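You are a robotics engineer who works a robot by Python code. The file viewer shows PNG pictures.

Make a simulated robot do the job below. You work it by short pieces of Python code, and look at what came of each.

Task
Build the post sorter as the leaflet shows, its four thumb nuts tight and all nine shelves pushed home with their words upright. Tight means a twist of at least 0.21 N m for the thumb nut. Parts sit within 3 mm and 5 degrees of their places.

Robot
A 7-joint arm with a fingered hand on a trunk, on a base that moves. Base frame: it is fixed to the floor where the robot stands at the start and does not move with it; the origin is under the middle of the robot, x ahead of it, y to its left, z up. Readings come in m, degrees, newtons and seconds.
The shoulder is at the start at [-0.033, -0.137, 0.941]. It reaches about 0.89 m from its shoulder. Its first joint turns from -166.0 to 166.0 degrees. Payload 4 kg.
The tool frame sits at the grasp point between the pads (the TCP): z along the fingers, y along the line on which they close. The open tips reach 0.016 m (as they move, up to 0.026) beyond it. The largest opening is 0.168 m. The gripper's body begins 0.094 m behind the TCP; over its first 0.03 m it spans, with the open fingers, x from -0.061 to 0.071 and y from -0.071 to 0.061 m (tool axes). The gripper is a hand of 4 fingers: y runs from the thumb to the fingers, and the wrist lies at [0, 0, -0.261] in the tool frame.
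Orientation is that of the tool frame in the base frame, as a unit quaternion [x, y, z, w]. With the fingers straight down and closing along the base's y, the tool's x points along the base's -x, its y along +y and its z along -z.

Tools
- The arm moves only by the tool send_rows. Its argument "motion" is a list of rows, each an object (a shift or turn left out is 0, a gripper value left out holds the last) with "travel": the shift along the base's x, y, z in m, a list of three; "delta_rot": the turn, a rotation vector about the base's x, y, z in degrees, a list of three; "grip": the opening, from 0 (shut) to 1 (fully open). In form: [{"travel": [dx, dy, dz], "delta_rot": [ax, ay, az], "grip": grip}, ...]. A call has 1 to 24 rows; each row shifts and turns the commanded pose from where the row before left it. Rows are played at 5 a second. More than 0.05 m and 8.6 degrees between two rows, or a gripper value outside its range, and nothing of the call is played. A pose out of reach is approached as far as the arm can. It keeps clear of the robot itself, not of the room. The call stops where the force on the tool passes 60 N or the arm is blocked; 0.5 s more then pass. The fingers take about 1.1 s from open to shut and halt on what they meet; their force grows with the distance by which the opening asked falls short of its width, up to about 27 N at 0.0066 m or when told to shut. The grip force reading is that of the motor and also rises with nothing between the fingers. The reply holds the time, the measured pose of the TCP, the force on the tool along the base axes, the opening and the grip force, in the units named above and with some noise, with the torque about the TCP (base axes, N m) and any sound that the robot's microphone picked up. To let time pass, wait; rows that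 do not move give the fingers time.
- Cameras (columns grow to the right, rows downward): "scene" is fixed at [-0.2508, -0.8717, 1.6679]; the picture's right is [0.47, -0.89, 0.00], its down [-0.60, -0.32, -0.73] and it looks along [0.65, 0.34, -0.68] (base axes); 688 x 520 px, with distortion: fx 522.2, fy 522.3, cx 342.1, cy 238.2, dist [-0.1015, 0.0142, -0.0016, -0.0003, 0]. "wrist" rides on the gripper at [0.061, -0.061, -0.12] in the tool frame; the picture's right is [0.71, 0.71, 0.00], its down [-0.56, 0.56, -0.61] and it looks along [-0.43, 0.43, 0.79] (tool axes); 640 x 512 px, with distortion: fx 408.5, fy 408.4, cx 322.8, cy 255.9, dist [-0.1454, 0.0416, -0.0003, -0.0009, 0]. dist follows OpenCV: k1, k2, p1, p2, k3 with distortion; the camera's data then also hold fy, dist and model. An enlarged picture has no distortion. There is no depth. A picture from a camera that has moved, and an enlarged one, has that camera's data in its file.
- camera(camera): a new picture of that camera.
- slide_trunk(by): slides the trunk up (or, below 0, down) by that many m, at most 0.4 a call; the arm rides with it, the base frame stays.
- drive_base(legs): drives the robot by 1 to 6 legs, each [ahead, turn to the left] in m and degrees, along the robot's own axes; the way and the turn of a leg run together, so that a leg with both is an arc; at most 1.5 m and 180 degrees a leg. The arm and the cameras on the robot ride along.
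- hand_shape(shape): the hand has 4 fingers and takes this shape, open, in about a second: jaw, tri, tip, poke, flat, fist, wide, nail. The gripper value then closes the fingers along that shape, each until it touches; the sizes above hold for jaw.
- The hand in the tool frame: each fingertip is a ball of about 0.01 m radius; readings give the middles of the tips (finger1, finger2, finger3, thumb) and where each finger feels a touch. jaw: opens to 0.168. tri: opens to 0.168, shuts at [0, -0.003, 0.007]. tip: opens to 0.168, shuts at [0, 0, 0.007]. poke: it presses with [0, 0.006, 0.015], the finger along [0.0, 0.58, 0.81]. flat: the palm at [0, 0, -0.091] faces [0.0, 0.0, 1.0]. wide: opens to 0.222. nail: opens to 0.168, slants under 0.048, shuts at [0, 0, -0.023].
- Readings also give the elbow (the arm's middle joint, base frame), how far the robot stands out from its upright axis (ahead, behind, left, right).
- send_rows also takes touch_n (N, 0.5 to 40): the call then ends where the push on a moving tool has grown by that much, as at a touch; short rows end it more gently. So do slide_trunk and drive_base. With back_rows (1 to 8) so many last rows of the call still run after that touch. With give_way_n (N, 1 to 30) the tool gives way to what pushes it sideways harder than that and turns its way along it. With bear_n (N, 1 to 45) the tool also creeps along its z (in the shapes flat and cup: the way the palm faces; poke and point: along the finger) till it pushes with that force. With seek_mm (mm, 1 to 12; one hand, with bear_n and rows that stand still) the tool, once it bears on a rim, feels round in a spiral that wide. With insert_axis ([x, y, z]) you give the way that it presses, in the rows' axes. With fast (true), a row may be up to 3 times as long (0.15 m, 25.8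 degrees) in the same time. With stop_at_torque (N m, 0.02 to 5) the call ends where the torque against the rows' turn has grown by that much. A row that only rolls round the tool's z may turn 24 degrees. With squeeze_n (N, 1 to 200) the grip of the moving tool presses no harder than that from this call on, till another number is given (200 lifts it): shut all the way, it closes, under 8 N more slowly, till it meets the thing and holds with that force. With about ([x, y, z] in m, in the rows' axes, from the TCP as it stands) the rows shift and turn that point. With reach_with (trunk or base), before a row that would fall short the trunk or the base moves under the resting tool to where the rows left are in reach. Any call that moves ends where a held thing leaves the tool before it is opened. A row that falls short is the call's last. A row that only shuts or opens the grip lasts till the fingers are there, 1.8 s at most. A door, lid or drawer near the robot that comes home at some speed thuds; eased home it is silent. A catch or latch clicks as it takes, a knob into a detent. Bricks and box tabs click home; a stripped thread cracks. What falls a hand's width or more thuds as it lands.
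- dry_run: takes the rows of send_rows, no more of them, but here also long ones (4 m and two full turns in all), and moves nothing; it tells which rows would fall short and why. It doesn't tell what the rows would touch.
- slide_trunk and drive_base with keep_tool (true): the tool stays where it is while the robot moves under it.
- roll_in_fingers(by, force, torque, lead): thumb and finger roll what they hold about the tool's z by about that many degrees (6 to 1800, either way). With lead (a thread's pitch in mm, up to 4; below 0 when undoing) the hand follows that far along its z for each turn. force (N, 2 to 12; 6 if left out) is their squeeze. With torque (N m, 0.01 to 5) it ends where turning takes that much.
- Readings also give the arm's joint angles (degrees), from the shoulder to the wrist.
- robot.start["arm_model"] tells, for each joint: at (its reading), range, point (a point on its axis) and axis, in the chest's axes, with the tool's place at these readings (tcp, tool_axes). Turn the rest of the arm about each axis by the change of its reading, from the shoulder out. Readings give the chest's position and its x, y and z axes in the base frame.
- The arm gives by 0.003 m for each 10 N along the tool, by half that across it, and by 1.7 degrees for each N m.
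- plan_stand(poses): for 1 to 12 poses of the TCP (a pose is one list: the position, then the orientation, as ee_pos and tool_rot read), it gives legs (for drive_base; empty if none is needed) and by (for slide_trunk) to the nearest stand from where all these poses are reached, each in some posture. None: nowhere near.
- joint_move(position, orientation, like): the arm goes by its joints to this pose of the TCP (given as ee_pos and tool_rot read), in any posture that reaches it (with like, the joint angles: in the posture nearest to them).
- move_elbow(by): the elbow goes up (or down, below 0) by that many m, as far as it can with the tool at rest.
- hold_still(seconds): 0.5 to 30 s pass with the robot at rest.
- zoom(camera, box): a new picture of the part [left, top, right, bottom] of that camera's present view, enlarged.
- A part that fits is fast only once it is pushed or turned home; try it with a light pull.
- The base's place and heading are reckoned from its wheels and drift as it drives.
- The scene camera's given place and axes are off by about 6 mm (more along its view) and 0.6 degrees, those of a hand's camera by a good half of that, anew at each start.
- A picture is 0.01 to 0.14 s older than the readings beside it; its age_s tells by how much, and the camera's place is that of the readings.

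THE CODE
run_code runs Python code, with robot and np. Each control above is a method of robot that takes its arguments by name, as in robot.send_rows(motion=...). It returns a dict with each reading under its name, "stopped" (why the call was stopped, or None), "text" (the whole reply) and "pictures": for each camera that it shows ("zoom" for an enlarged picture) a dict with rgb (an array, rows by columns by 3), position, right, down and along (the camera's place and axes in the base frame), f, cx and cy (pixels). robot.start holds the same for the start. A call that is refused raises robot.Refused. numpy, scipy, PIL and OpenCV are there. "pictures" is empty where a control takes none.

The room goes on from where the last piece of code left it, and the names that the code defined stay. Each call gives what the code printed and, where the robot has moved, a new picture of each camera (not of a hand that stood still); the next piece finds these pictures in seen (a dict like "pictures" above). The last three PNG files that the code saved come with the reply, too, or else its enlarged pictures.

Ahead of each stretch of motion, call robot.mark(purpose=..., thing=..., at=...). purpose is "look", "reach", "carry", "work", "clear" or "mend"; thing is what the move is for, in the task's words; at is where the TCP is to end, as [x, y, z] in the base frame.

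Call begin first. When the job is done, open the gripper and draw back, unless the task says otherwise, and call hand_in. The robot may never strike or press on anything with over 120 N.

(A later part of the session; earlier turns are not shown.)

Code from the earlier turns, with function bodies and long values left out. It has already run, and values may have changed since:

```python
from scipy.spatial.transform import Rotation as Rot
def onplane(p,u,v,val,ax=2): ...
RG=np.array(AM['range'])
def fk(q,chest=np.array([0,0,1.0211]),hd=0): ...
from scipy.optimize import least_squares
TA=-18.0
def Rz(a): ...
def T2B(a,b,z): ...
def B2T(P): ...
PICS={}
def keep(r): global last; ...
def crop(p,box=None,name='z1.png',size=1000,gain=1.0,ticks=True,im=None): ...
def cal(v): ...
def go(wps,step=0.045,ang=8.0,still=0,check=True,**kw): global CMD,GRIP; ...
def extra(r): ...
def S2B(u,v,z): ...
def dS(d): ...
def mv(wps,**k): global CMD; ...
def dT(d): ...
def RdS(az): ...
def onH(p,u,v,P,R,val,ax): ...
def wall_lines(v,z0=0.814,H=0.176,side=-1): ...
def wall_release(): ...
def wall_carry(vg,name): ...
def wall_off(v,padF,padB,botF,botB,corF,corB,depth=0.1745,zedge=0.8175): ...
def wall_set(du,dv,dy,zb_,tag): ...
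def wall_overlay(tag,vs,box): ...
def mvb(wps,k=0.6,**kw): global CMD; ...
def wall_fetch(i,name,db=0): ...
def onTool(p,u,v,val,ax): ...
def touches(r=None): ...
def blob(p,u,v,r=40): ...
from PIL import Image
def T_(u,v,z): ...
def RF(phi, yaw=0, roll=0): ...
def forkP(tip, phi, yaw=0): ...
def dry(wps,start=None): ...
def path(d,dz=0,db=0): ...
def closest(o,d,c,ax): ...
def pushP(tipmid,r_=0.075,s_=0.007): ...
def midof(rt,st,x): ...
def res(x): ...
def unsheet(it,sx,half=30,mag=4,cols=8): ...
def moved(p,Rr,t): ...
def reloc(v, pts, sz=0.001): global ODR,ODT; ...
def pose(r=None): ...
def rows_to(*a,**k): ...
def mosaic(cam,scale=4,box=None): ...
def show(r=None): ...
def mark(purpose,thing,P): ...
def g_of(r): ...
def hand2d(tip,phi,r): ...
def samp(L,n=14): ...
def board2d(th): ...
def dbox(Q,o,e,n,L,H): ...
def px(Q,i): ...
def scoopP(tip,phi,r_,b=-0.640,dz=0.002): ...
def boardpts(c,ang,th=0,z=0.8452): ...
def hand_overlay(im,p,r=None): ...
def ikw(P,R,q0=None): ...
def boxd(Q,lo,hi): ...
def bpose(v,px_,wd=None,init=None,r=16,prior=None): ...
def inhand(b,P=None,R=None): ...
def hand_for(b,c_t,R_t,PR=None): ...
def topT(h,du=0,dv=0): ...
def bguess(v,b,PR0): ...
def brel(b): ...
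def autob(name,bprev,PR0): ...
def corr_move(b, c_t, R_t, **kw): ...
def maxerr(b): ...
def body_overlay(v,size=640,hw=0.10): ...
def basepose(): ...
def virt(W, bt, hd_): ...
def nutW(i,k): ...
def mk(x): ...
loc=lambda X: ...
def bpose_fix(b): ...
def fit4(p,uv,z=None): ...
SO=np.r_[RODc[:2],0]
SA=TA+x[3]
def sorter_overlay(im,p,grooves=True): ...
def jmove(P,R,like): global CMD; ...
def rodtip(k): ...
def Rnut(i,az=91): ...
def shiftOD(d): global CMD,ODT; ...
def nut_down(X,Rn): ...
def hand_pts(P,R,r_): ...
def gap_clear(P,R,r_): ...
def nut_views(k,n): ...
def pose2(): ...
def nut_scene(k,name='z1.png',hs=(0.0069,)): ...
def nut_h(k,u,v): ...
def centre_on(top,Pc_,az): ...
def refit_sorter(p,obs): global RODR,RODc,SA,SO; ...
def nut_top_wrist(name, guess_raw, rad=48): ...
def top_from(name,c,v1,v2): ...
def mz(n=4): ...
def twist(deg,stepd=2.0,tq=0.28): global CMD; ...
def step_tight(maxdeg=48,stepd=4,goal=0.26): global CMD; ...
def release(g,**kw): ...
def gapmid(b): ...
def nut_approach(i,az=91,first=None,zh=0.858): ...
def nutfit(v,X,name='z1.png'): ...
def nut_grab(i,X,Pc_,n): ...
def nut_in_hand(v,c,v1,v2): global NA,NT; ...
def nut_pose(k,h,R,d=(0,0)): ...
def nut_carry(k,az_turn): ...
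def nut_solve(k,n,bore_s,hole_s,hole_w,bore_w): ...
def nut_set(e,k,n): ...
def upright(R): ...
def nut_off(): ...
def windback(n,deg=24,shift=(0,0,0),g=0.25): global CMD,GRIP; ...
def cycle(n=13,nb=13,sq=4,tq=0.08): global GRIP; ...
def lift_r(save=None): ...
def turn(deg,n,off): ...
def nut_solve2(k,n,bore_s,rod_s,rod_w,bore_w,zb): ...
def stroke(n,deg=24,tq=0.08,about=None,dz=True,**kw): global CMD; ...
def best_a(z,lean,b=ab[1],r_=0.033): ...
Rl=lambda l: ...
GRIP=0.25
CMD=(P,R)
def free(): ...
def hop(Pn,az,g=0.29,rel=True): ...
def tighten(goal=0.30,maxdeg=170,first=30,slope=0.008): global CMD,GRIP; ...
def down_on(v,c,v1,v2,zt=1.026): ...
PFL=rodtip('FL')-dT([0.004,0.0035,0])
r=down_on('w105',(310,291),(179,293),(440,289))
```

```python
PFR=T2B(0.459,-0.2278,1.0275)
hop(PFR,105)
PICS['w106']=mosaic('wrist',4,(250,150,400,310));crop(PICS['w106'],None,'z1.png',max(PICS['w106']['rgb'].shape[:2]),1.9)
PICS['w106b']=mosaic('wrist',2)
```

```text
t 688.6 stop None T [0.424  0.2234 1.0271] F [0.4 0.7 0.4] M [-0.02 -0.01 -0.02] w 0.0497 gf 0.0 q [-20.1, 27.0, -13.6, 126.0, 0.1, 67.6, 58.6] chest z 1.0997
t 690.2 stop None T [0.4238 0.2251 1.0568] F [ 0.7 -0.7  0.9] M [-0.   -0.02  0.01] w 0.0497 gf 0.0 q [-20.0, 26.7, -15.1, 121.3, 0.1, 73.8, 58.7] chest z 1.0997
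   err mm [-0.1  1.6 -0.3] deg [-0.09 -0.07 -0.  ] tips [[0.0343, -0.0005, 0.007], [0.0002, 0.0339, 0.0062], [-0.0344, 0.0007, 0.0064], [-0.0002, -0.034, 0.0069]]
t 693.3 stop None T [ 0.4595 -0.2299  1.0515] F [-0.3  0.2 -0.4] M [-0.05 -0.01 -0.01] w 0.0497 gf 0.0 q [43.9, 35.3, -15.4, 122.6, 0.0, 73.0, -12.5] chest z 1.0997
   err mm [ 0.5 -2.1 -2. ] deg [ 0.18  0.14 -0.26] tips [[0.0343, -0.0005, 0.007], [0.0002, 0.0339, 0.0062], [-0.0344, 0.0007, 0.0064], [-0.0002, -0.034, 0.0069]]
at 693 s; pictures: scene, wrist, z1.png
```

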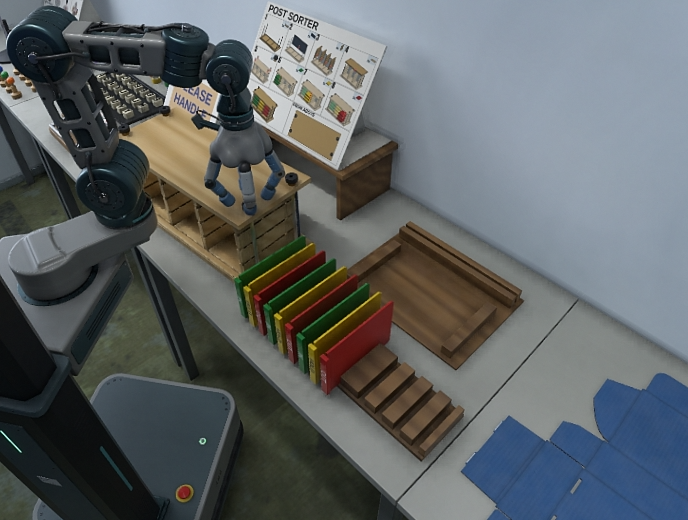

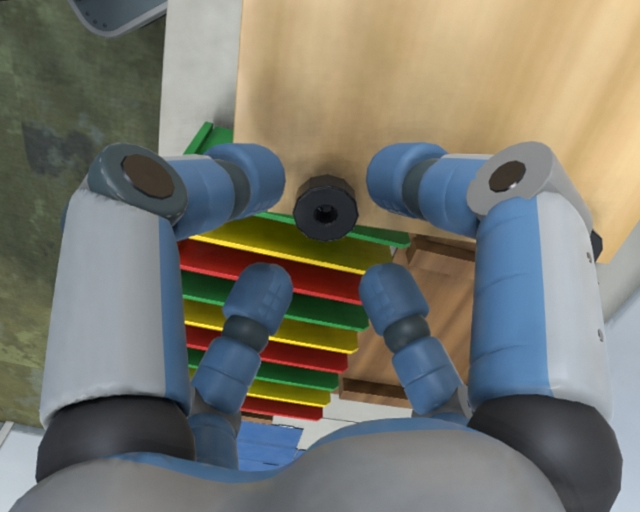

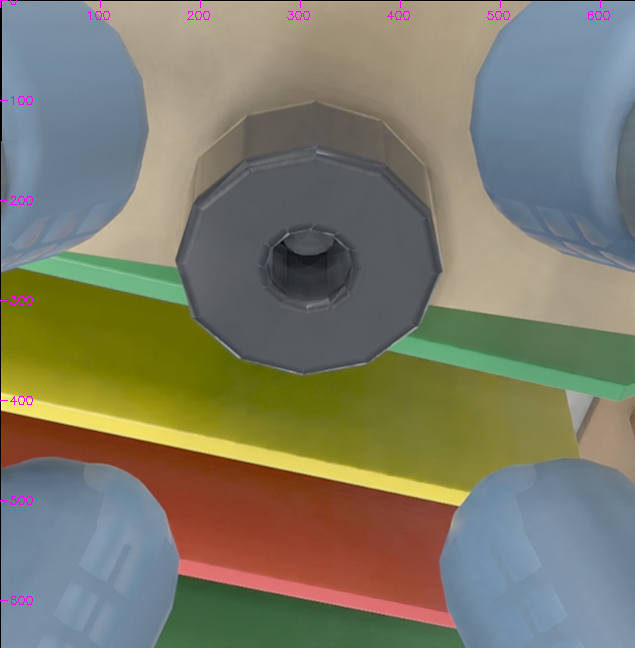

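```python
r=down_on('w106',(309,266),(176,261),(442,271))
mark('work','thumb nut',pose()[0])
if not r['stopped']: tighten(goal=0.29,first=4.5,slope=0.014)
```

```text
range 0.1653 top [ 0.4591 -0.2259  1.0283] in tool [ 0.0012 -0.0011  0.0235]
[ 0.4592 -0.2266  1.026 ]
t 694.8 stop None T [ 0.4568 -0.2256  1.0275] F [ 0.5 -0.5  0.1] M [-0.02  0.02  0.03] w 0.041 gf 0.1 q [43.5, 35.7, -14.9, 127.0, 0.0, 68.1, -12.5] chest z 1.0997
   err mm [-2.   1.2 -2.1] deg [ 0.11  0.23 -0.37] tips [[0.0276, 0.0001, 0.006], [0.0007, 0.0279, 0.0058], [-0.0282, 0.0001, 0.0052], [0.0002, -0.0299, 0.0062]]
off [-0.0004  0.0017  0.    ] [-1.0, 0.8, -0.3] 27.2 [[0.0135, 0.0003, 0.0059], [-0.0003, 0.016, 0.0057], [-0.0141, 0.0002, 0.0061], [0.0001, -0.0112, 0.0051]]
[(4, 0.14, -8.7, 3.2, None), (16, 0.31, 2.2, 1.8, None)]
t 698.6 stop None T [ 0.4584 -0.2264  1.0283] F [-1.8  0.4 -1.9] M [-0.06 -0.05  0.31] w 0.0231 gf 27.2 q [41.2, 39.2, -14.1, 126.3, -0.1, 67.8, 2.2] chest z 1.0997
   ['touch: [[0.0141, -0.0002, 0.0056], [0.0001, 0.0155, 0.0061], [-0.0141, -0.0008, 0.0066], [0.0001, -0.0122, 0.0052]]']
at 699 s; pictures: scene, wrist
```

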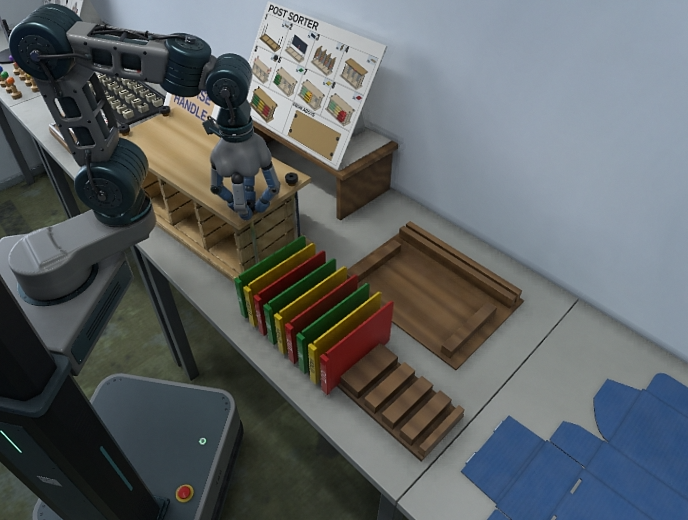

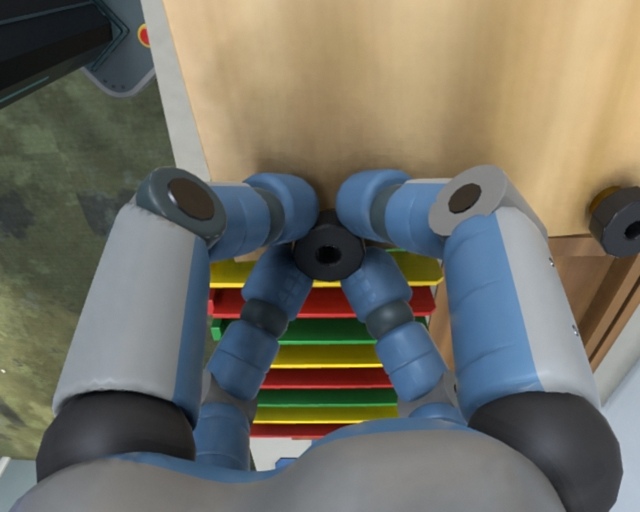

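```python
PBR=T2B(0.5792,-0.2178,1.0275)
hop(PBR,92)
PICS['w107']=mosaic('wrist',4,(250,150,400,310));crop(PICS['w107'],None,'z1.png',max(PICS['w107']['rgb'].shape[:2]),1.9)
```

```text
t 700.3 stop None T [ 0.4579 -0.2272  1.0278] F [ 0.2 -0.5  0.1] M [ 0.05  0.01 -0.01] w 0.0508 gf 0.1 q [41.2, 39.2, -14.0, 126.1, -0.1, 68.0, 2.6] chest z 1.0997
t 702.0 stop None T [ 0.4566 -0.2272  1.0588] F [ 0.4 -0.6 -0.4] M [ 0.03  0.02 -0.02] w 0.0508 gf 0.0 q [41.4, 39.1, -15.9, 121.5, -0.2, 74.3, 2.6] chest z 1.0997
   err mm [-1.4 -0.   1. ] deg [ 0.06 -0.1  -0.  ] tips [[0.0321, -0.0004, 0.0067], [0.0002, 0.0341, 0.0068], [-0.0324, -0.0003, 0.0054], [-0.0006, -0.0339, 0.0061]]
t 703.5 stop None T [ 0.5804 -0.2165  1.0556] F [-0.2  0.   0.4] M [-0.01 -0.    0.01] w 0.0508 gf 0.1 q [37.2, 29.4, 5.7, 99.8, -0.1, 74.2, 13.0] chest z 1.0997
   err mm [1.2 1.3 2.1] deg [ 0.03 -0.25 -0.1 ] tips [[0.0338, 0.0001, 0.0065], [0.0002, 0.0341, 0.0068], [-0.0324, -0.0003, 0.0054], [-0.0006, -0.0339, 0.0061]]
at 704 s; pictures: scene, wrist, z1.png
```

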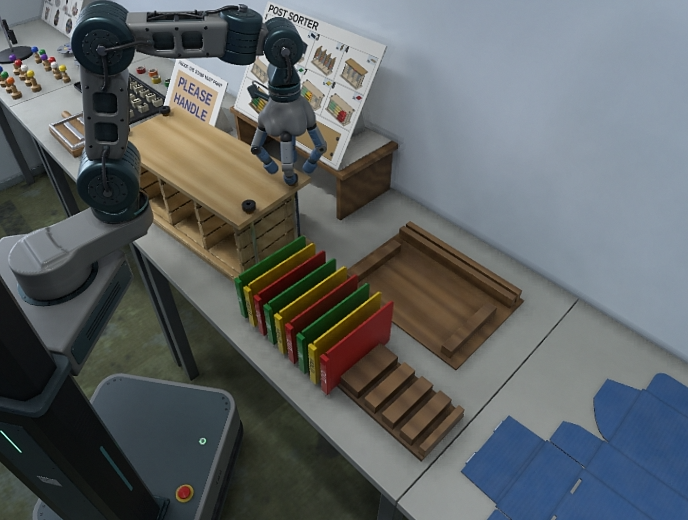

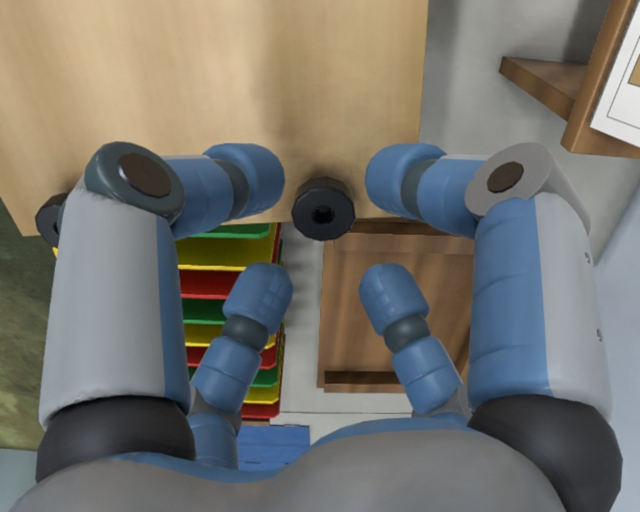

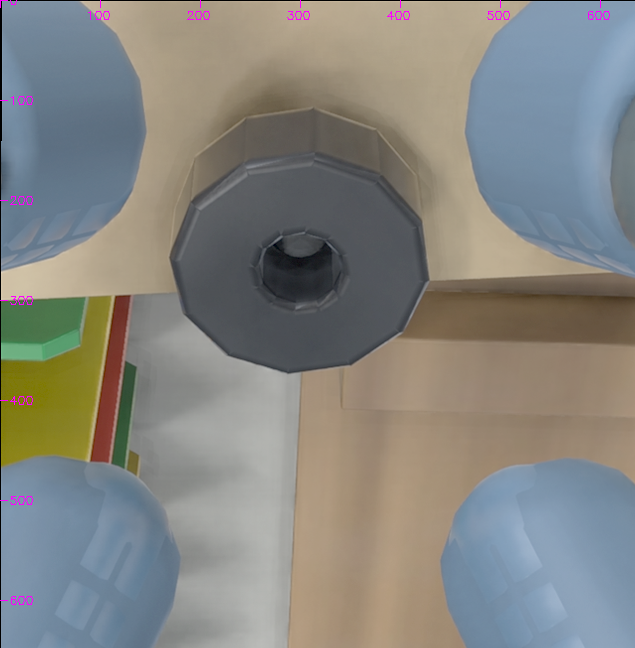

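```python
r=down_on('w107',(299,269),(169,259),(429,280))
mark('work','thumb nut',pose()[0])
if not r['stopped']: tighten(goal=0.27,first=4.5,slope=0.02)
```

```text
range 0.1686 top [ 0.5788 -0.2174  1.0277] in tool [-0.0009 -0.0004  0.0261]
[ 0.5788 -0.2179  1.026 ]
t 705.0 stop None T [ 0.5774 -0.2183  1.0276] F [ 0.1  0.3 -0.2] M [ 0.03 -0.01  0.01] w 0.0403 gf 0.1 q [36.8, 30.3, 6.9, 103.9, -0.1, 69.0, 12.6] chest z 1.0997
   err mm [-1.   0.5  0.2] deg [ 0.03 -0.25 -0.1 ] tips [[0.0234, 0.0004, 0.0042], [-0.0001, 0.0248, 0.0033], [-0.0228, 0.0, 0.0048], [0.0001, -0.0268, 0.0048]]
off [0.0013 0.001  0.    ] [-1.7, -0.7, 0.2] 27.1 [[0.0145, -0.0014, 0.0043], [0.0008, 0.0144, 0.006], [-0.0131, 0.0013, 0.0062], [-0.0011, -0.0131, 0.0063]]
[(4, 0.2, 16.0, 3.7, None), (9, 0.34, 19.9, 3.0, None)]
t 707.9 stop None T [ 0.5774 -0.2193  1.0252] F [-2.5 -1.8  0. ] M [-0.05  0.05  0.34] w 0.0256 gf 26.7 q [35.8, 31.4, 7.3, 103.5, 0.9, 69.1, 19.9] chest z 1.0997
   ['touch: [[0.0158, -0.0004, 0.0041], [-0.0002, 0.0148, 0.006], [-0.0128, 0.0002, 0.0065], [-0.0005, -0.013, 0.006]]']
at 708 s; pictures: scene, wrist
```

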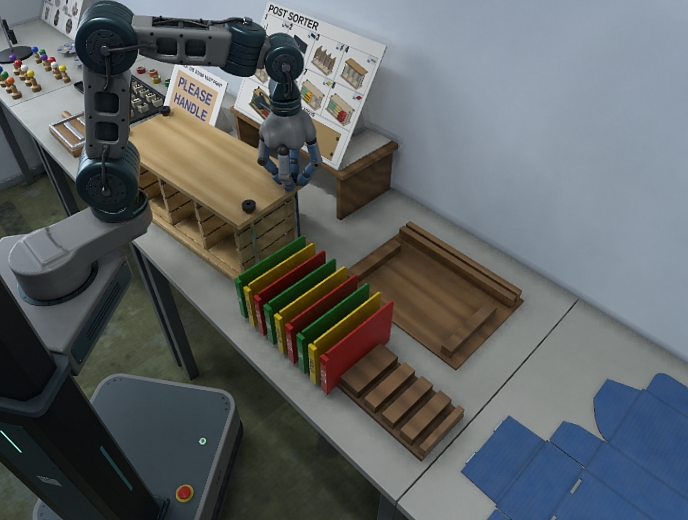

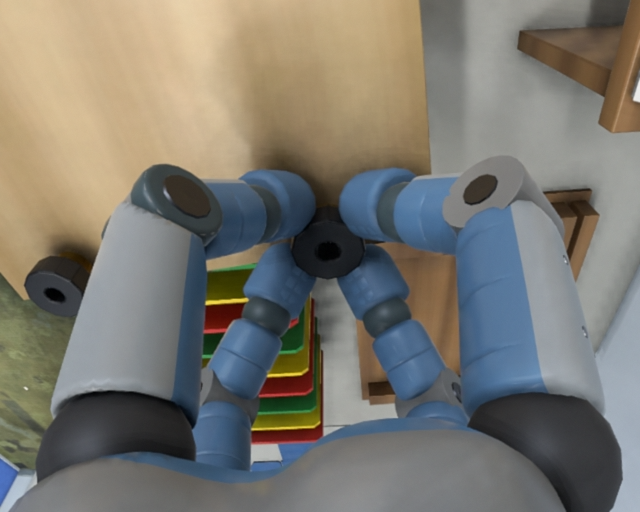

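```python
mark('clear','thumb nut',pose()[0]+[0,0,0.03])
keep(robot.send_rows(motion=[{'grip':0.29}]));GRIP=0.29;show()
if not free(): release(0.29)
assert free()
P,R=pose();r=mv([(P+[0,0,0.032],R,None,0.016)],touch_n=8)
PICS['w108']=mosaic('wrist',4,(250,150,400,310));crop(PICS['w108'],None,'z1.png',max(PICS['w108']['rgb'].shape[:2]),1.9)
def az_of(v,a,b,z=1.026):
    d=B2T(onplane(cal(v),*b,z)-onplane(cal(v),*a,z));return np.degrees(np.arctan2(d[1],d[0]))
print('before',az_of('w107',(169,259),(429,280)))
print(robot.start['arm_model'])
```

```text
t 709.0 stop None T [ 0.5786 -0.2186  1.0276] F [0.1 0.6 0.3] M [ 0.03  0.04 -0.01] w 0.051 gf 0.0 q [35.7, 31.6, 7.3, 103.3, 0.6, 69.3, 20.7] chest z 1.0997
t 710.8 stop None T [ 0.5793 -0.22    1.0584] F [-0.6 -0.5  0.3] M [-0.02  0.02  0.  ] w 0.0508 gf 0.0 q [36.4, 30.7, 6.1, 98.5, 0.8, 75.3, 20.7] chest z 1.0997
   err mm [ 0.7 -1.4 -1.2] deg [-0.   -0.   -0.11] tips [[0.0339, -0.0002, 0.0067], [-0.0002, 0.0346, 0.0066], [-0.0343, -0.0004, 0.0072], [-0.0008, -0.0341, 0.0057]]
before -3.8282092483989354
{'at': [124.09, -34.1, -10.05, 100.05, -59.03, 90.0, -120.96], 'range': [[-164.0, 164.0], [-135.0, 135.0], [-84.0, 118.0], [2.0, 147.0], [-84.0, 84.0], [-115.0, 115.0], [-172.0, 172.0]], 'point': [[0.0601, 0.0001, -0.1597], [-0.033, -0.1374, -0.0797], [-0.033, -0.1374, 0.0001], [-0.033, -0.127, 0.2646], [-0.0329, -0.3385, 0.3006], [0.0313, -0.3771, 0.3006], [0.0313, -0.3771, 0.2306]], 'axis': [[-0.0001, -0.0001, -1.0], [-0.0001, -0.0001, -1.0], [1.0, 0.0001, -0.0001], [1.0, 0.0001, -0.0001], [-0.0001, 0.0, -1.0], [0.5144, 0.8575, -0.0001], [0.0, -0.0001, -1.0]], 'slides': [False, False, False, False, False, False, False], 'tcp': [0.0313, -0.3771, 0.0398], 'tool_axes': [[-1.0, 0.0, 0.0], [0.0, 1.0, -0.0001], [0.0, -0.0001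, -1.0]]}
at 711 s; pictures: scene, wrist, z1.png
```

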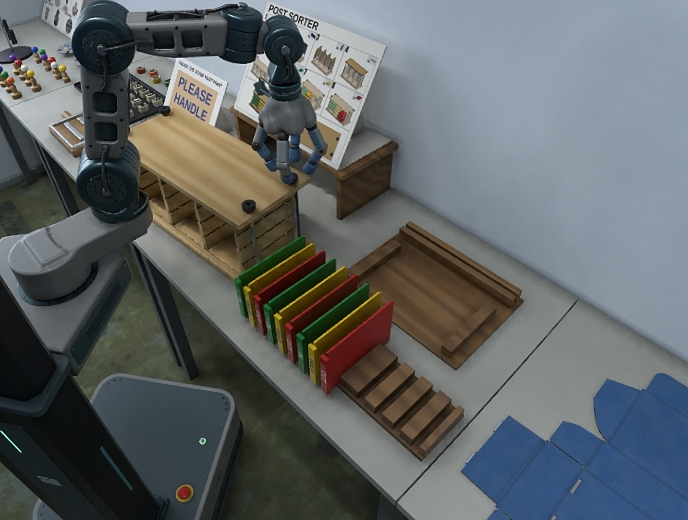

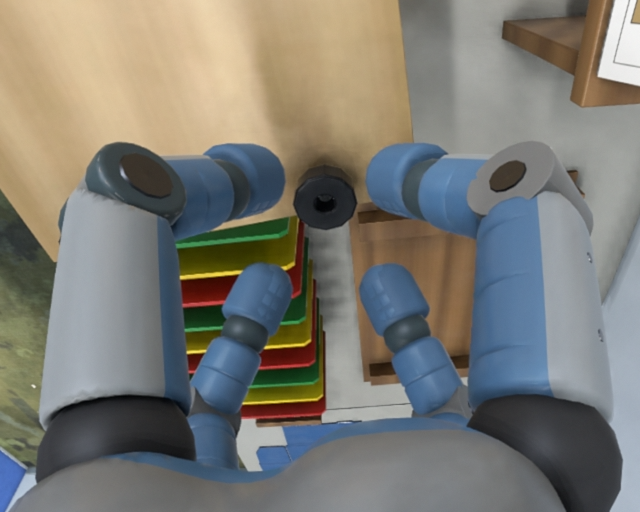

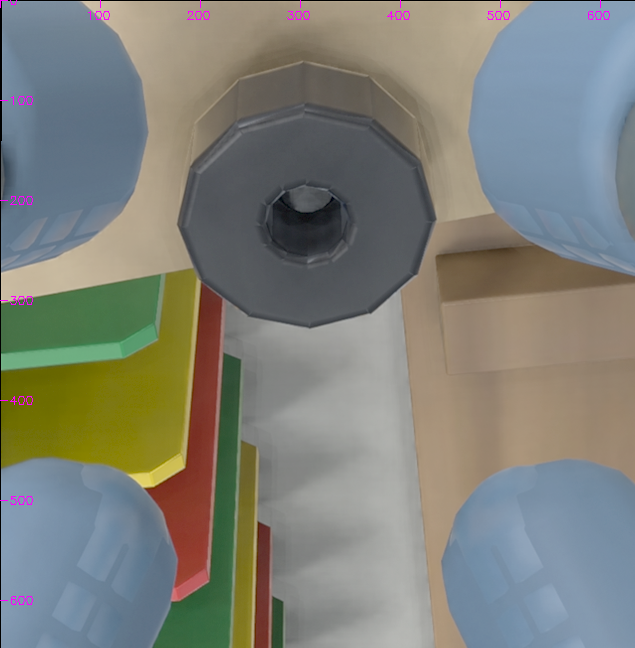

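```python
print('after',az_of('w108',(178,224),(436,220)))
PICS['s109']=mosaic('scene',6,(225,225,475,470))
p=cal('s109');Image.fromarray((255*(p['rgb']/255.)**(1/1.5)).astype(np.uint8)).save('z1.png');print(p['rgb'].shape)
PICS['s110']=mosaic('scene',6,(230,0,390,175));Image.fromarray(PICS['s110']['rgb']).save('z2.png')
PICS['s111']=mosaic('scene',6,(105,95,315,290))
```

```text
after -6.500198932058202
(1514, 1570, 3)
at 711 s; pictures: z1.png, z2.png
```

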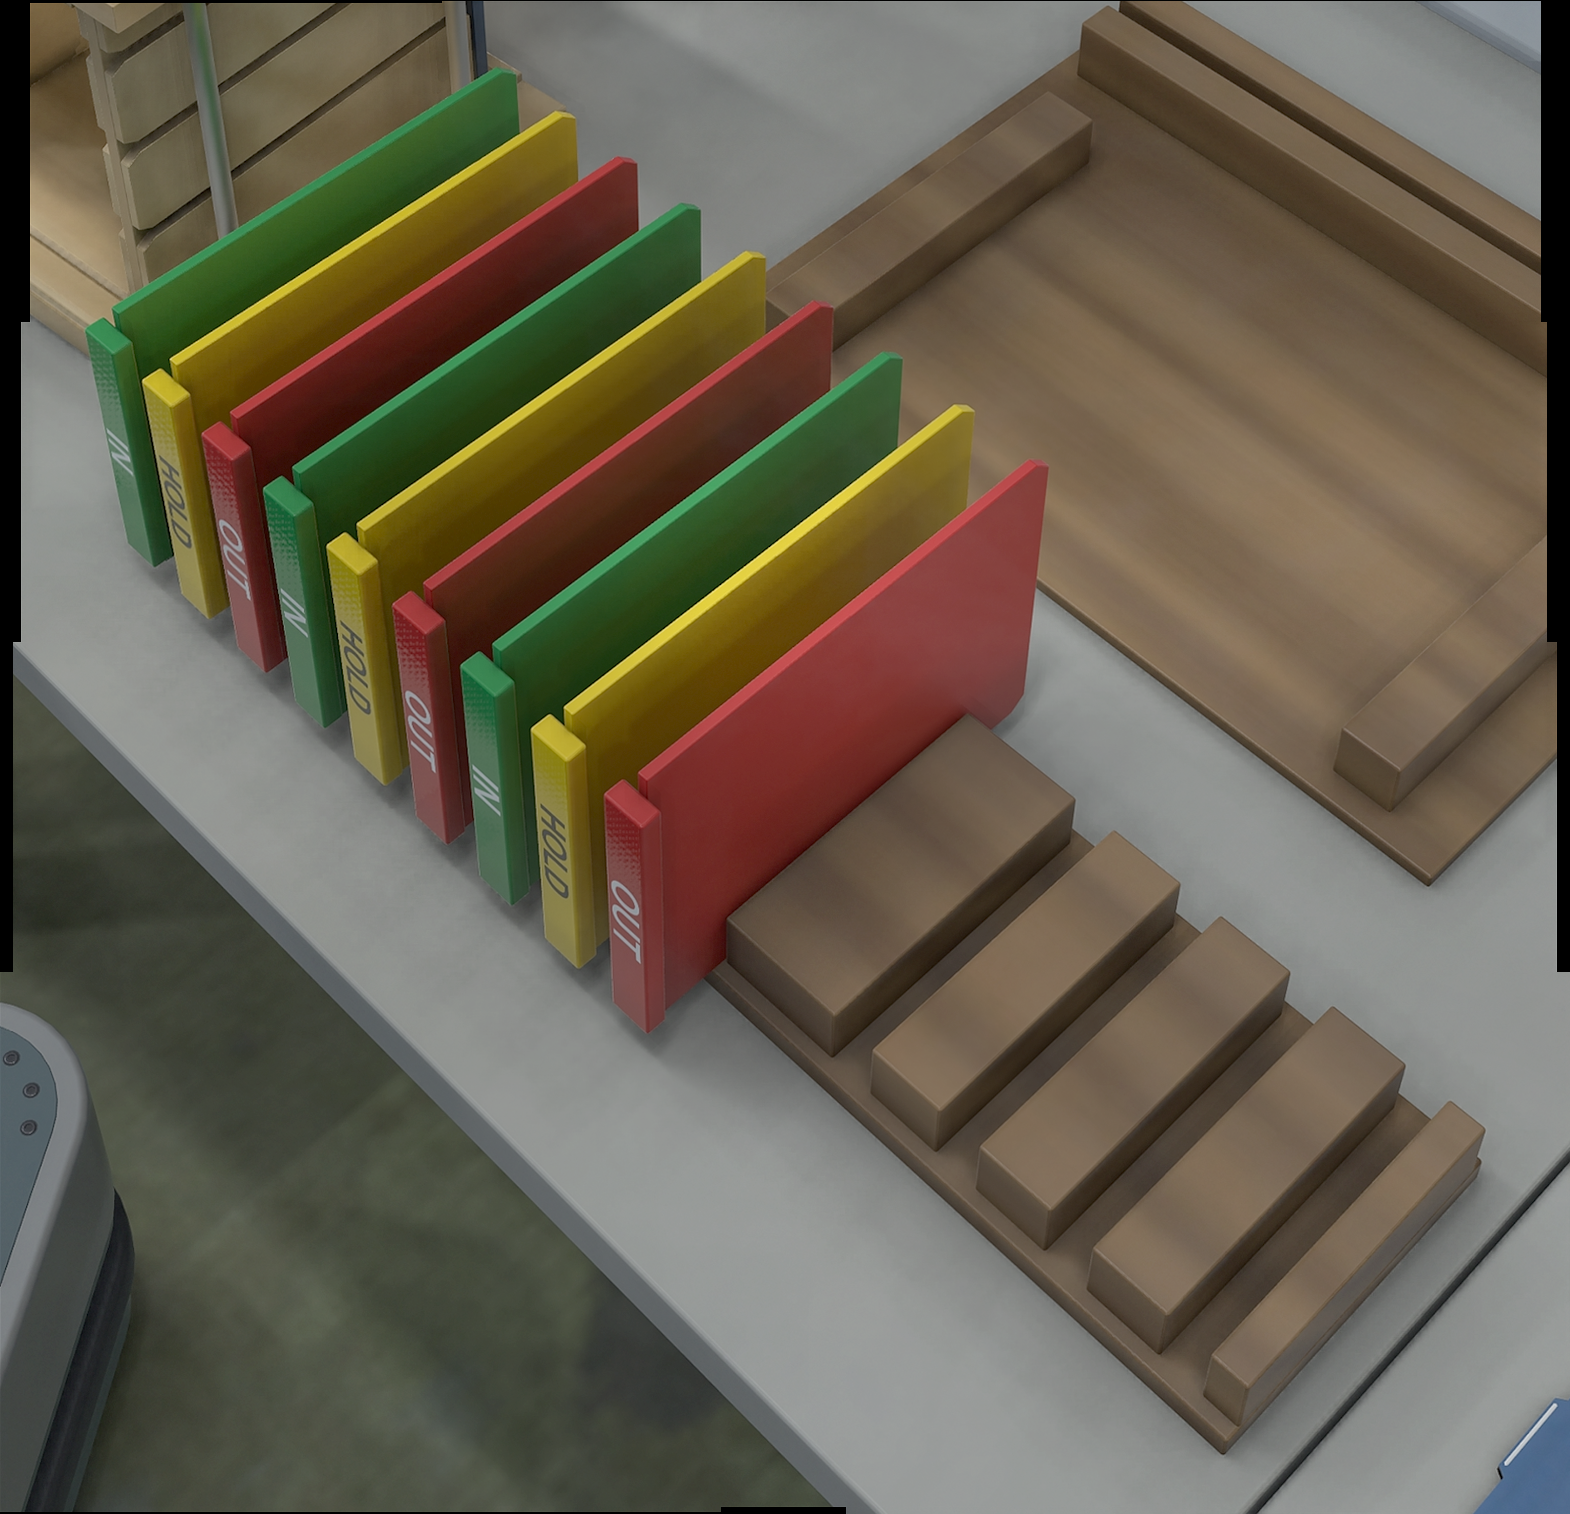

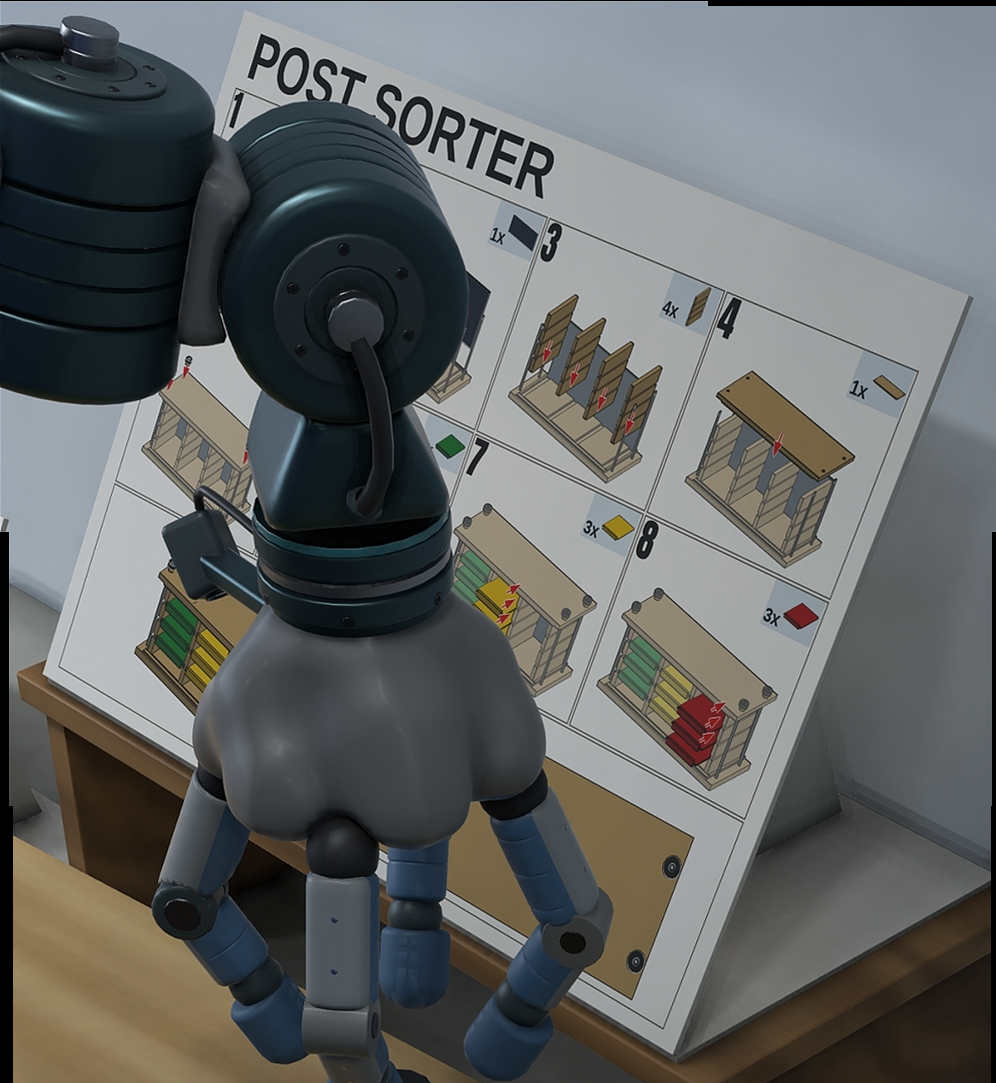

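```python
p=cal('s109');f=lambda uv,z:B2T(onplane(p,*uv,z)).round(4)
print('bar top',[f(x,0.926) for x in ((625,781),(659,810),(639,826),(604,794))])
print('bar bottom',[f(x,0.811) for x in ((612,1003),(648,1035),(664,1020))])
print('plate front',[f(x,0.931) for x in ((638,773),(649,781))],'back',[f(x,0.931) for x in ((1030,459),(1037,466))])
print('rack base bottom corner',f((1223,1453),0.80),'top',f((1223,1440),0.806),f((712,975),0.806),'block',f((728,915),0.833),f((833,1015),0.833),f((967,714),0.833),f((1075,798),0.833),f((833,1056),0.806))
crop(p,(560,720,760,1060),'z1.png',1100,1.6)
crop(p,(900,380,1100,760),'z2.png',1100,1.6)
crop(p,(60,280,330,600),'z3.png',1100,1.6)
```

```text
bar top [array([ 0.3696, -0.5293,  0.926 ]), array([ 0.3697, -0.543 ,  0.926 ]), array([ 0.3622, -0.5428,  0.926 ]), array([ 0.3625, -0.5283,  0.926 ])]
bar bottom [array([ 0.3649, -0.5257,  0.811 ]), array([ 0.3652, -0.5413,  0.811 ]), array([ 0.3721, -0.5411,  0.811 ])]
plate front [array([ 0.3717, -0.5325,  0.931 ]), array([ 0.372 , -0.5366,  0.931 ])] back [array([ 0.5361, -0.5344,  0.931 ]), array([ 0.5355, -0.5378,  0.931 ])]
rack base bottom corner [ 0.3934 -0.7413  0.8   ] top [ 0.3937 -0.7402  0.806 ] [ 0.3954 -0.5382  0.806 ] block [ 0.4018 -0.5387  0.833 ] [ 0.3999 -0.5847  0.833 ] [ 0.5087 -0.5405  0.833 ] [ 0.509  -0.5858  0.833 ] [ 0.402  -0.5837  0.806 ]
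at 711 s; pictures: z1.png, z2.png, z3.png
```

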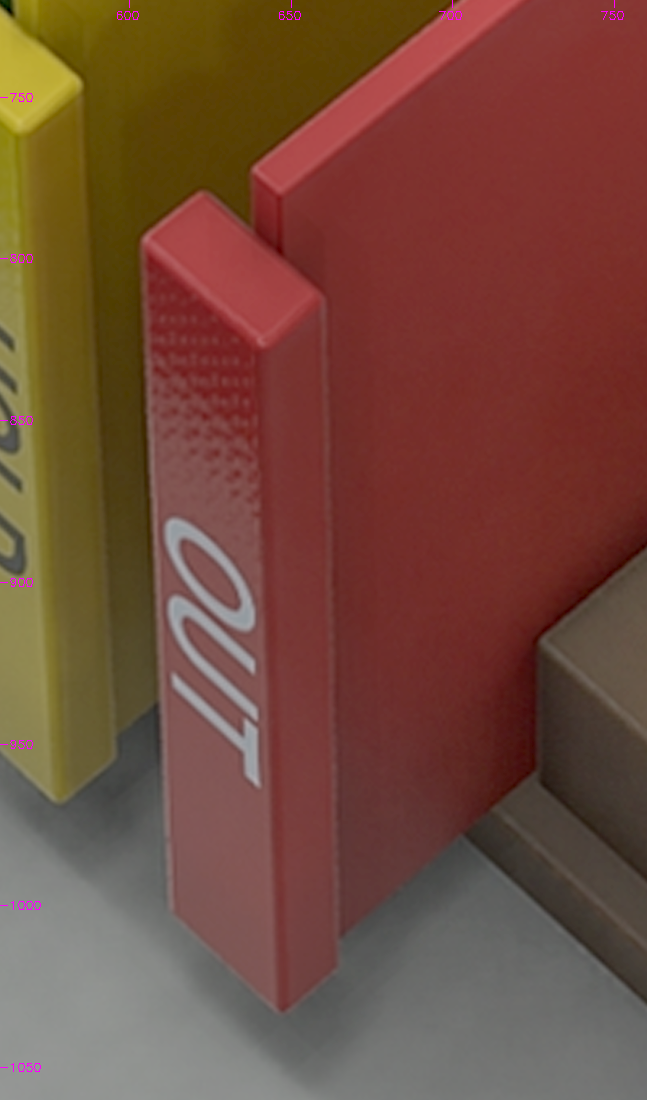

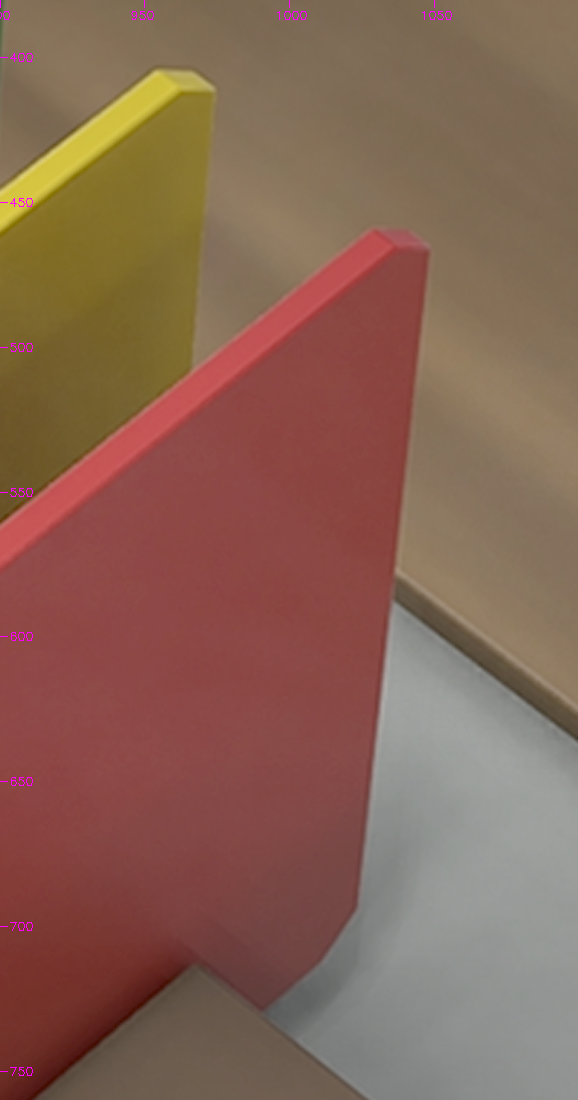

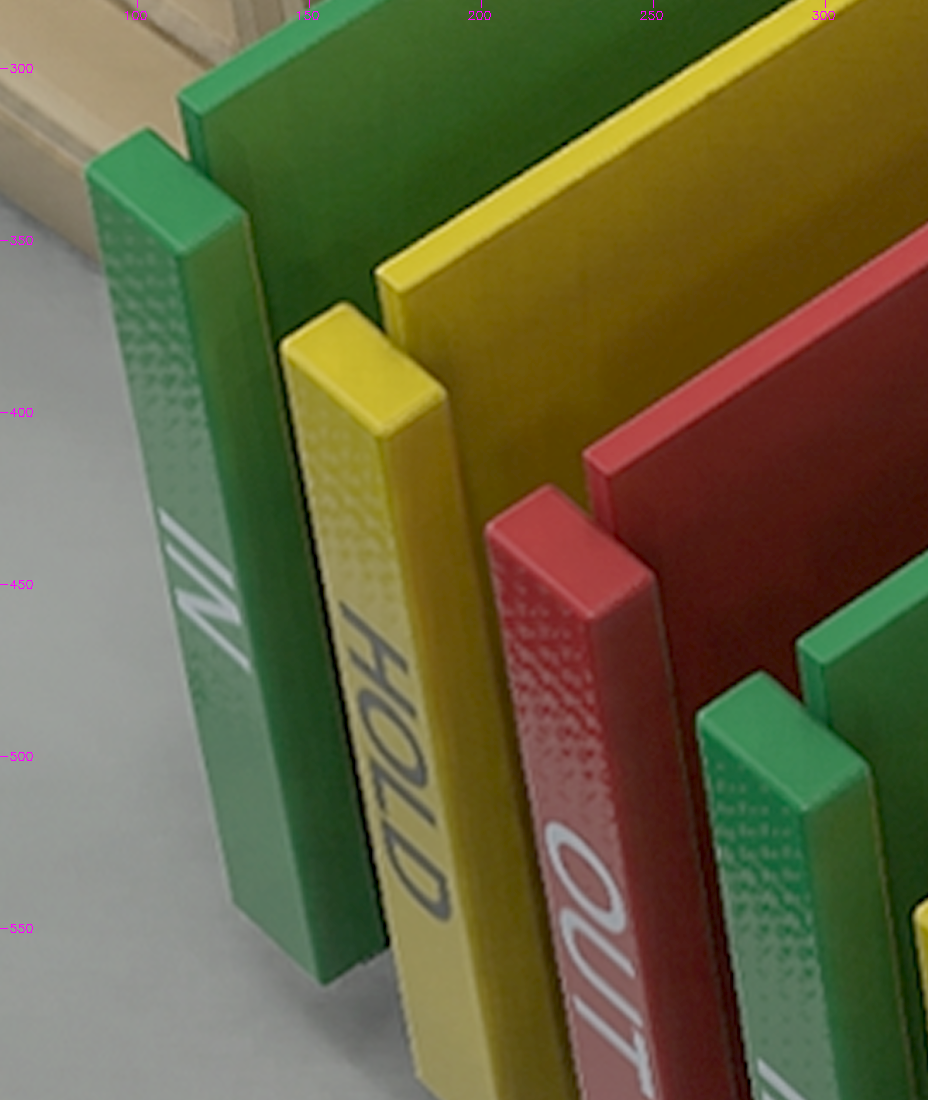

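```python
p=cal('s109')
pf=[(117,309),(174,361),(234,415),(297,470),(361,526),(428,586),(497,647),(569,710),(643,776)]
pb=[(503,69),(561,113),(622,158),(686,205),(752,253),(818,302),(888,353),(958,406),(1033,462)]
SB=[]
for i in range(9):
    a=B2T(onplane(p,*pf[i],0.931));b_=B2T(onplane(p,*pb[i],0.931));SB.append(a[:2]);print(i+1,a.round(4),b_.round(4),np.degrees(np.arctan2(b_[1]-a[1],b_[0]-a[0])).round(2))
SB=np.array(SB)
print(RG.tolist(), basepose(), SA-TA, B2T(SO))
def ikm(P,R,chest,hd,q0,wc=2e-3):
    mid=RG.mean(1);half=(RG[:,1]-RG[:,0])/2
    def f(q):
        p_,Rq,_,_=fk(q,chest,hd)
        return np.r_[p_-P,0.2*Rot.from_matrix(Rq@R.T).as_rotvec(),wc*((q-mid)/half)**3]
    s=least_squares(f,np.clip(q0,RG[:,0]+1,RG[:,1]-1),bounds=(RG[:,0],RG[:,1]),x_scale=30,max_nfev=40)
    return s.x,np.linalg.norm(s.fun[:6])
YS=SA-TA
RIN=RF(0,YS,-90)
def keyposes(phi=90):
    K={}
    K['top8']=(T2B(0.395,-0.504,0.934),RF(phi))
    K['grasp9']=(T2B(0.375,-0.535,0.885),RF(0));K['back9']=(T2B(0.23,-0.535,0.905),RF(0));K['back7']=(T2B(0.20,-0.473,0.905),RF(0));K['back1']=(T2B(0.20,-0.29,0.905),RF(0))
    K['preR']=(S2B(-0.246,-0.115,0.8585),RIN);K['preY']=(S2B(-0.246,0.02,0.8585),RIN);K['preG']=(S2B(-0.246,0.153,0.8585),RIN);K['inG']=(S2B(-0.105,0.153,0.8585),RIN)
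    return K
import time
t0=time.time()
for bt,cz in (((-0.21,-0.27),1.10),((-0.29,-0.33),1.10),((-0.29,-0.33),0.95),((-0.37,-0.38),0.95),((-0.33,-0.25),0.95),((-0.37,-0.25),0.85)):
    print(bt,cz);q=np.array([30,30,30,90,0,40,110.])
    for k,(P,R) in keyposes(65).items():
        q,e=ikm(P,R,T2B(*bt,cz),36+TA,q);print('   ',k,q.round(0),round(e,4))
print(time.time()-t0)
```

```text
1 [ 0.3756 -0.2873  0.931 ] [ 0.5396 -0.2893  0.931 ] -0.7
2 [ 0.3748 -0.318   0.931 ] [ 0.5388 -0.3198  0.931 ] -0.64
3 [ 0.3742 -0.349   0.931 ] [ 0.5384 -0.3505  0.931 ] -0.53
4 [ 0.374 -0.38   0.931] [ 0.5381 -0.3817  0.931 ] -0.6
5 [ 0.3737 -0.4104  0.931 ] [ 0.5379 -0.4127  0.931 ] -0.79
6 [ 0.3731 -0.4417  0.931 ] [ 0.5374 -0.4431  0.931 ] -0.49
7 [ 0.3728 -0.4725  0.931 ] [ 0.5372 -0.474   0.931 ] -0.52
8 [ 0.3725 -0.5033  0.931 ] [ 0.5364 -0.5045  0.931 ] -0.39
9 [ 0.372  -0.5343  0.931 ] [ 0.5358 -0.5359  0.931 ] -0.56
[[-164.0, 164.0], [-135.0, 135.0], [-84.0, 118.0], [2.0, 147.0], [-84.0, 84.0], [-115.0, 115.0], [-172.0, 172.0]] (array([ 0.062 , -0.0763]), np.float64(36.41355294180531)) 4.56918924318196 [0.5036 0.0081 0.    ]
(-0.21, -0.27) 1.1
    top8 [ 32.  53.  27. 101. -22.  33. 101.] 0.0
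    grasp9 [ -2. 118.  96.  46. -84.  -8.  83.] 0.0001
    back9 [ 70.  79.  77. 129. -79.  20.  17.] 0.0
    back7 [ 61. 105.  76. 137. -66.  32.   5.] 0.0
    back1 [ 66. 135.  90. 147.  -9.  36. -41.] 0.0349
    preR [ -10.  135.  109.  138.  -84.    1. -113.] 0.0225
    preY [ -20.  135.  118.  143.  -84.   -2. -126.] 0.0478
    preG [ -28.  131.  118.  147.  -84.   -3. -129.] 0.1185
    inG [  -7.  111.  118.  146.  -84.   -3. -129.] 0.1962
(-0.29, -0.33) 1.1
    top8 [ 25.  47.  35.  89. -18.  35. 112.] 0.0
    grasp9 [ -6. 108.  91.  56. -77. -20.  80.] 0.0
    back9 [ 54.  80.  78. 133. -84.   6.  13.] 0.008
    back7 [ 43. 104.  82. 139. -76.  16.   2.] 0.0
    back1 [ -3. 135.  92. 145. -84.   4. -12.] 0.0128
    preR [-95. 134.  78.  90. -31. -76.  15.] 0.0001
    preY [ -59.   83.   78.  108.  -52. -100.   -7.] 0.0
    preG [ -45.   48.   88.   93.  -84. -115.  -39.] 0.0168
    inG [ -11.   16.   94.   80.  -84. -107.  -42.] 0.0627
(-0.29, -0.33) 0.95
    top8 [ 42.  26.  20.  79. -24.  56. 126.] 0.0
    grasp9 [ -5. 108.  60.  83. -76. -19.  84.] 0.0
    back9 [-15. 135.  51.  98. -84.  -5.  77.] 0.0118
    back7 [ -8. 135.  38. 126. -84.   1.  60.] 0.0229
    back1 [-38. 135.  33. 147. -84. -30.  48.] 0.0359
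    preR [-83. 126.  45. 118. -35. -69.  12.] 0.0001
    preY [-49.  74.  48. 135. -68. -97. -23.] 0.0001
    preG [ -41.   42.   58.  120.  -84. -115.  -40.] 0.0238
    inG [ -11.   14.   70.   99.  -84. -110.  -44.] 0.0623
(-0.37, -0.38) 0.95
    top8 [ 48.   6.  34.  59. -17.  62. 133.] 0.0
    grasp9 [ 88. -33.  42. 116. -43. -62.  96.] 0.0
    back9 [126. -75.  33. 130. -41. -68.  96.] 0.0
    back7 [117. -73.  33. 143. -60. -82.  76.] 0.0001
    back1 [  82.  -74.   38.  147.  -80. -115.   56.] 0.0102
    preR [-13.  43.  40. 141. -41. -92.   4.] 0.0001
    preY [ -13.   20.   57.  123.  -84. -113.  -40.] 0.0114
    preG [ -20.   18.   69.  102.  -84. -115.  -44.] 0.0578
    inG [  -6.   13.   79.   83.  -84. -100.  -45.] 0.1231
(-0.33, -0.25) 0.95
    top8 [ 67.  -0.  39.  50. -31.  66. 136.] 0.0
    grasp9 [110. -41.  50. 101. -54. -47.  91.] 0.0
    back9 [142. -66.  43. 115. -66. -45.  77.] 0.0
    back7 [151. -82.  40. 123. -66. -53.  74.] 0.0
    back1 [121. -90.  36. 145. -72. -95.  63.] 0.0001
    preR [  65.  -55.   46.  147.  -62. -115.  -14.] 0.001
    preY [  -1.   16.   47.  147.  -50. -115.   -3.] 0.0183
    preG [ -27.   35.   53.  129.  -84. -113.  -38.] 0.0003
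    inG [  -3.   16.   67.  104.  -84. -104.  -42.] 0.0479
(-0.37, -0.25) 0.85
    top8 [ 69.  -9.  43.  28. -23.  77. 137.] 0.0382
    grasp9 [ 89. -15.  33. 103. -48. -35. 102.] 0.0
    back9 [122. -47.  21. 121. -53. -37.  96.] 0.0
    back7 [131. -67.  14. 129. -42. -44. 103.] 0.0
    back1 [ 135. -125.   15.  127.   38.  -45.  164.] 0.0001
    preR [  98. -115.   33.  117.   66.  -36.   97.] 0.0
    preY [  78. -111.   41.  104.   75.  -20.   97.] 0.0
    preG [  59. -102.   52.   80.   78.  -10.   86.] 0.0
    inG [ 36. -60.  51.  78.  61. -21.  78.] 0.0
1.8497178554534912
at 711 s; pictures: none, as the robot has not moved
```

```python
Q1=np.arange(-160,161,4.)
def aik(P,R,bt,hdT,cz):
    # all postures over q1; P,R in the world frame; returns q (n,7) and validity
    Rc=Rz(hdT+TA);Pc=Rc.T@(P-T2B(bt[0],bt[1],cz));Rt=Rc.T@R;z=Rt[:,2];p6=Pc-0.2608*z
    S=np.stack([0.0601+0.166*np.cos(np.radians(-Q1)),0.166*np.sin(np.radians(-Q1)),0*Q1],1)
    L1=np.hypot(0.0104,0.2645);L2=np.hypot(0.2115,0.036);g2=np.arctan2(0.036,0.2115)
    d=p6-S;d[:,2]=0;link=d/np.linalg.norm(d,axis=1,keepdims=True) if z[2]<-0.95 else np.tile(z,(len(Q1),1))
    for it in range(25):
        p5=p6-0.075*link;d=p5-S;rho=np.hypot(d[:,0],d[:,1]);psi=np.arctan2(d[:,1],d[:,0]);D=np.hypot(rho,d[:,2])
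        c=(L1**2+D**2-L2**2)/(2*L1*D);ok=(np.abs(c)<1);el=np.arctan2(d[:,2],rho)+np.arccos(np.clip(c,-1,1))
        fx,fz=rho-L1*np.cos(el),d[:,2]-L1*np.sin(el);beta=-(np.arctan2(fz,fx)-g2)
        h=np.stack([np.cos(psi),np.sin(psi),0*psi],1);up=np.array([0,0,1.])
        fw=h*np.cos(beta)[:,None]-up*np.sin(beta)[:,None];n=h*np.sin(beta)[:,None]+up*np.cos(beta)[:,None]
        l2=z-(n@z)[:,None]*n;l2/=np.linalg.norm(l2,axis=1,keepdims=True)+1e-9;l2*=np.sign((l2*fw).sum(1))[:,None]
        err=np.linalg.norm(l2-link,axis=1);link=link*0.4+l2*0.6;link/=np.linalg.norm(link,axis=1,keepdims=True)
    left=np.cross(n,fw);q3=90-np.degrees(el)-7.8;q4=np.degrees(beta)+90-q3;q2=(-np.degrees(psi)-Q1+180)%360-180
    q5=-np.degrees(np.arctan2((link*left).sum(1),(link*fw).sum(1)));q6=np.degrees(np.arctan2(-(n@z),link@z))
    ax=np.cross(n,link);y0=np.cross(z,ax);q7=np.degrees(np.arctan2(np.cross(y0,Rt[:,1])@z,y0@Rt[:,1]))
    q=np.stack([Q1,q2,q3,q4,q5,q6,q7],1);m=np.minimum(q-RG[:,0],RG[:,1]-q).min(1);m[~ok|(err>0.02)]=-99
    return q,m
P,R=pose();bt,hd=basepose();q,m=aik(P,R,bt,hd,last['chest position'][2]);i=np.argmin(abs(Q1-36));print(q[i].round(1),m[i],last['joint angles'])
K=keyposes(90);K.pop('top8');K['grasp1']=(T2B(0.35,-0.29,0.885),RF(0));K['preGtop']=(S2B(-0.246,0.153,0.9425),RIN);K['inR']=(S2B(-0.105,-0.115,0.8585),RIN)
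res=[]
for cz in (0.6,0.7,0.8,0.9,1.0):
    for x in np.arange(-0.56,-0.15,0.04):
        for y in np.arange(-0.44,0.05,0.04):
            ms=[aik(P,R,(x,y),36,cz)[1].max() for P,R in K.values()];res.append((min(ms),x,y,cz,np.round(ms).tolist()))
res.sort(key=lambda r:-r[0])
print(list(K))
for r in res[:14]: print(np.round(r[:4],2),r[4])
```

```text
[36.  31.   6.7 97.8  0.6 75.5 21. ] 39.52814873356155 [36.4, 30.7, 6.1, 98.5, 0.8, 75.3, 20.7]
['grasp9', 'back9', 'back7', 'back1', 'preR', 'preY', 'preG', 'inG', 'grasp1', 'preGtop', 'inR']
[37.02 -0.44 -0.16  0.7 ] [37.0, 41.0, 44.0, 37.0, 41.0, 43.0, 52.0, 71.0, 47.0, 61.0, 69.0]
[36.92 -0.48 -0.16  0.8 ] [39.0, 43.0, 44.0, 37.0, 43.0, 44.0, 55.0, 71.0, 46.0, 58.0, 71.0]
[36.87 -0.48 -0.28  0.7 ] [43.0, 47.0, 42.0, 40.0, 51.0, 59.0, 59.0, 37.0, 44.0, 57.0, 72.0]
[36.   -0.48 -0.16  0.9 ] [42.0, 39.0, 39.0, 36.0, 43.0, 44.0, 55.0, 64.0, 46.0, 55.0, 65.0]
[35.96 -0.4  -0.28  0.6 ] [36.0, 36.0, 37.0, 38.0, 47.0, 55.0, 55.0, 48.0, 39.0, 49.0, 71.0]
[35.66 -0.36 -0.24  0.6 ] [36.0, 36.0, 37.0, 36.0, 38.0, 47.0, 57.0, 60.0, 39.0, 56.0, 63.0]
[35.32 -0.52 -0.24  0.8 ] [46.0, 51.0, 48.0, 35.0, 52.0, 59.0, 65.0, 46.0, 51.0, 65.0, 71.0]
[34.83 -0.48 -0.2   0.7 ] [36.0, 45.0, 47.0, 35.0, 49.0, 52.0, 64.0, 62.0, 46.0, 69.0, 71.0]
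[34.13 -0.48 -0.24  0.7 ] [41.0, 46.0, 44.0, 34.0, 48.0, 55.0, 64.0, 54.0, 45.0, 63.0, 72.0]
[34.05 -0.44 -0.2   0.7 ] [42.0, 44.0, 44.0, 34.0, 42.0, 46.0, 59.0, 66.0, 47.0, 65.0, 66.0]
[33.85 -0.4  -0.24  0.6 ] [34.0, 36.0, 37.0, 38.0, 45.0, 51.0, 60.0, 57.0, 39.0, 57.0, 68.0]
[33.69 -0.44 -0.32  0.7 ] [47.0, 43.0, 39.0, 34.0, 46.0, 57.0, 53.0, 41.0, 45.0, 51.0, 71.0]
[33.52 -0.36 -0.2   0.6 ] [34.0, 35.0, 36.0, 38.0, 38.0, 42.0, 56.0, 66.0, 39.0, 63.0, 61.0]
[33.51 -0.4  -0.12  0.7 ] [37.0, 35.0, 36.0, 34.0, 36.0, 34.0, 42.0, 67.0, 43.0, 50.0, 61.0]
at 711 s; pictures: none, as the robot has not moved
```

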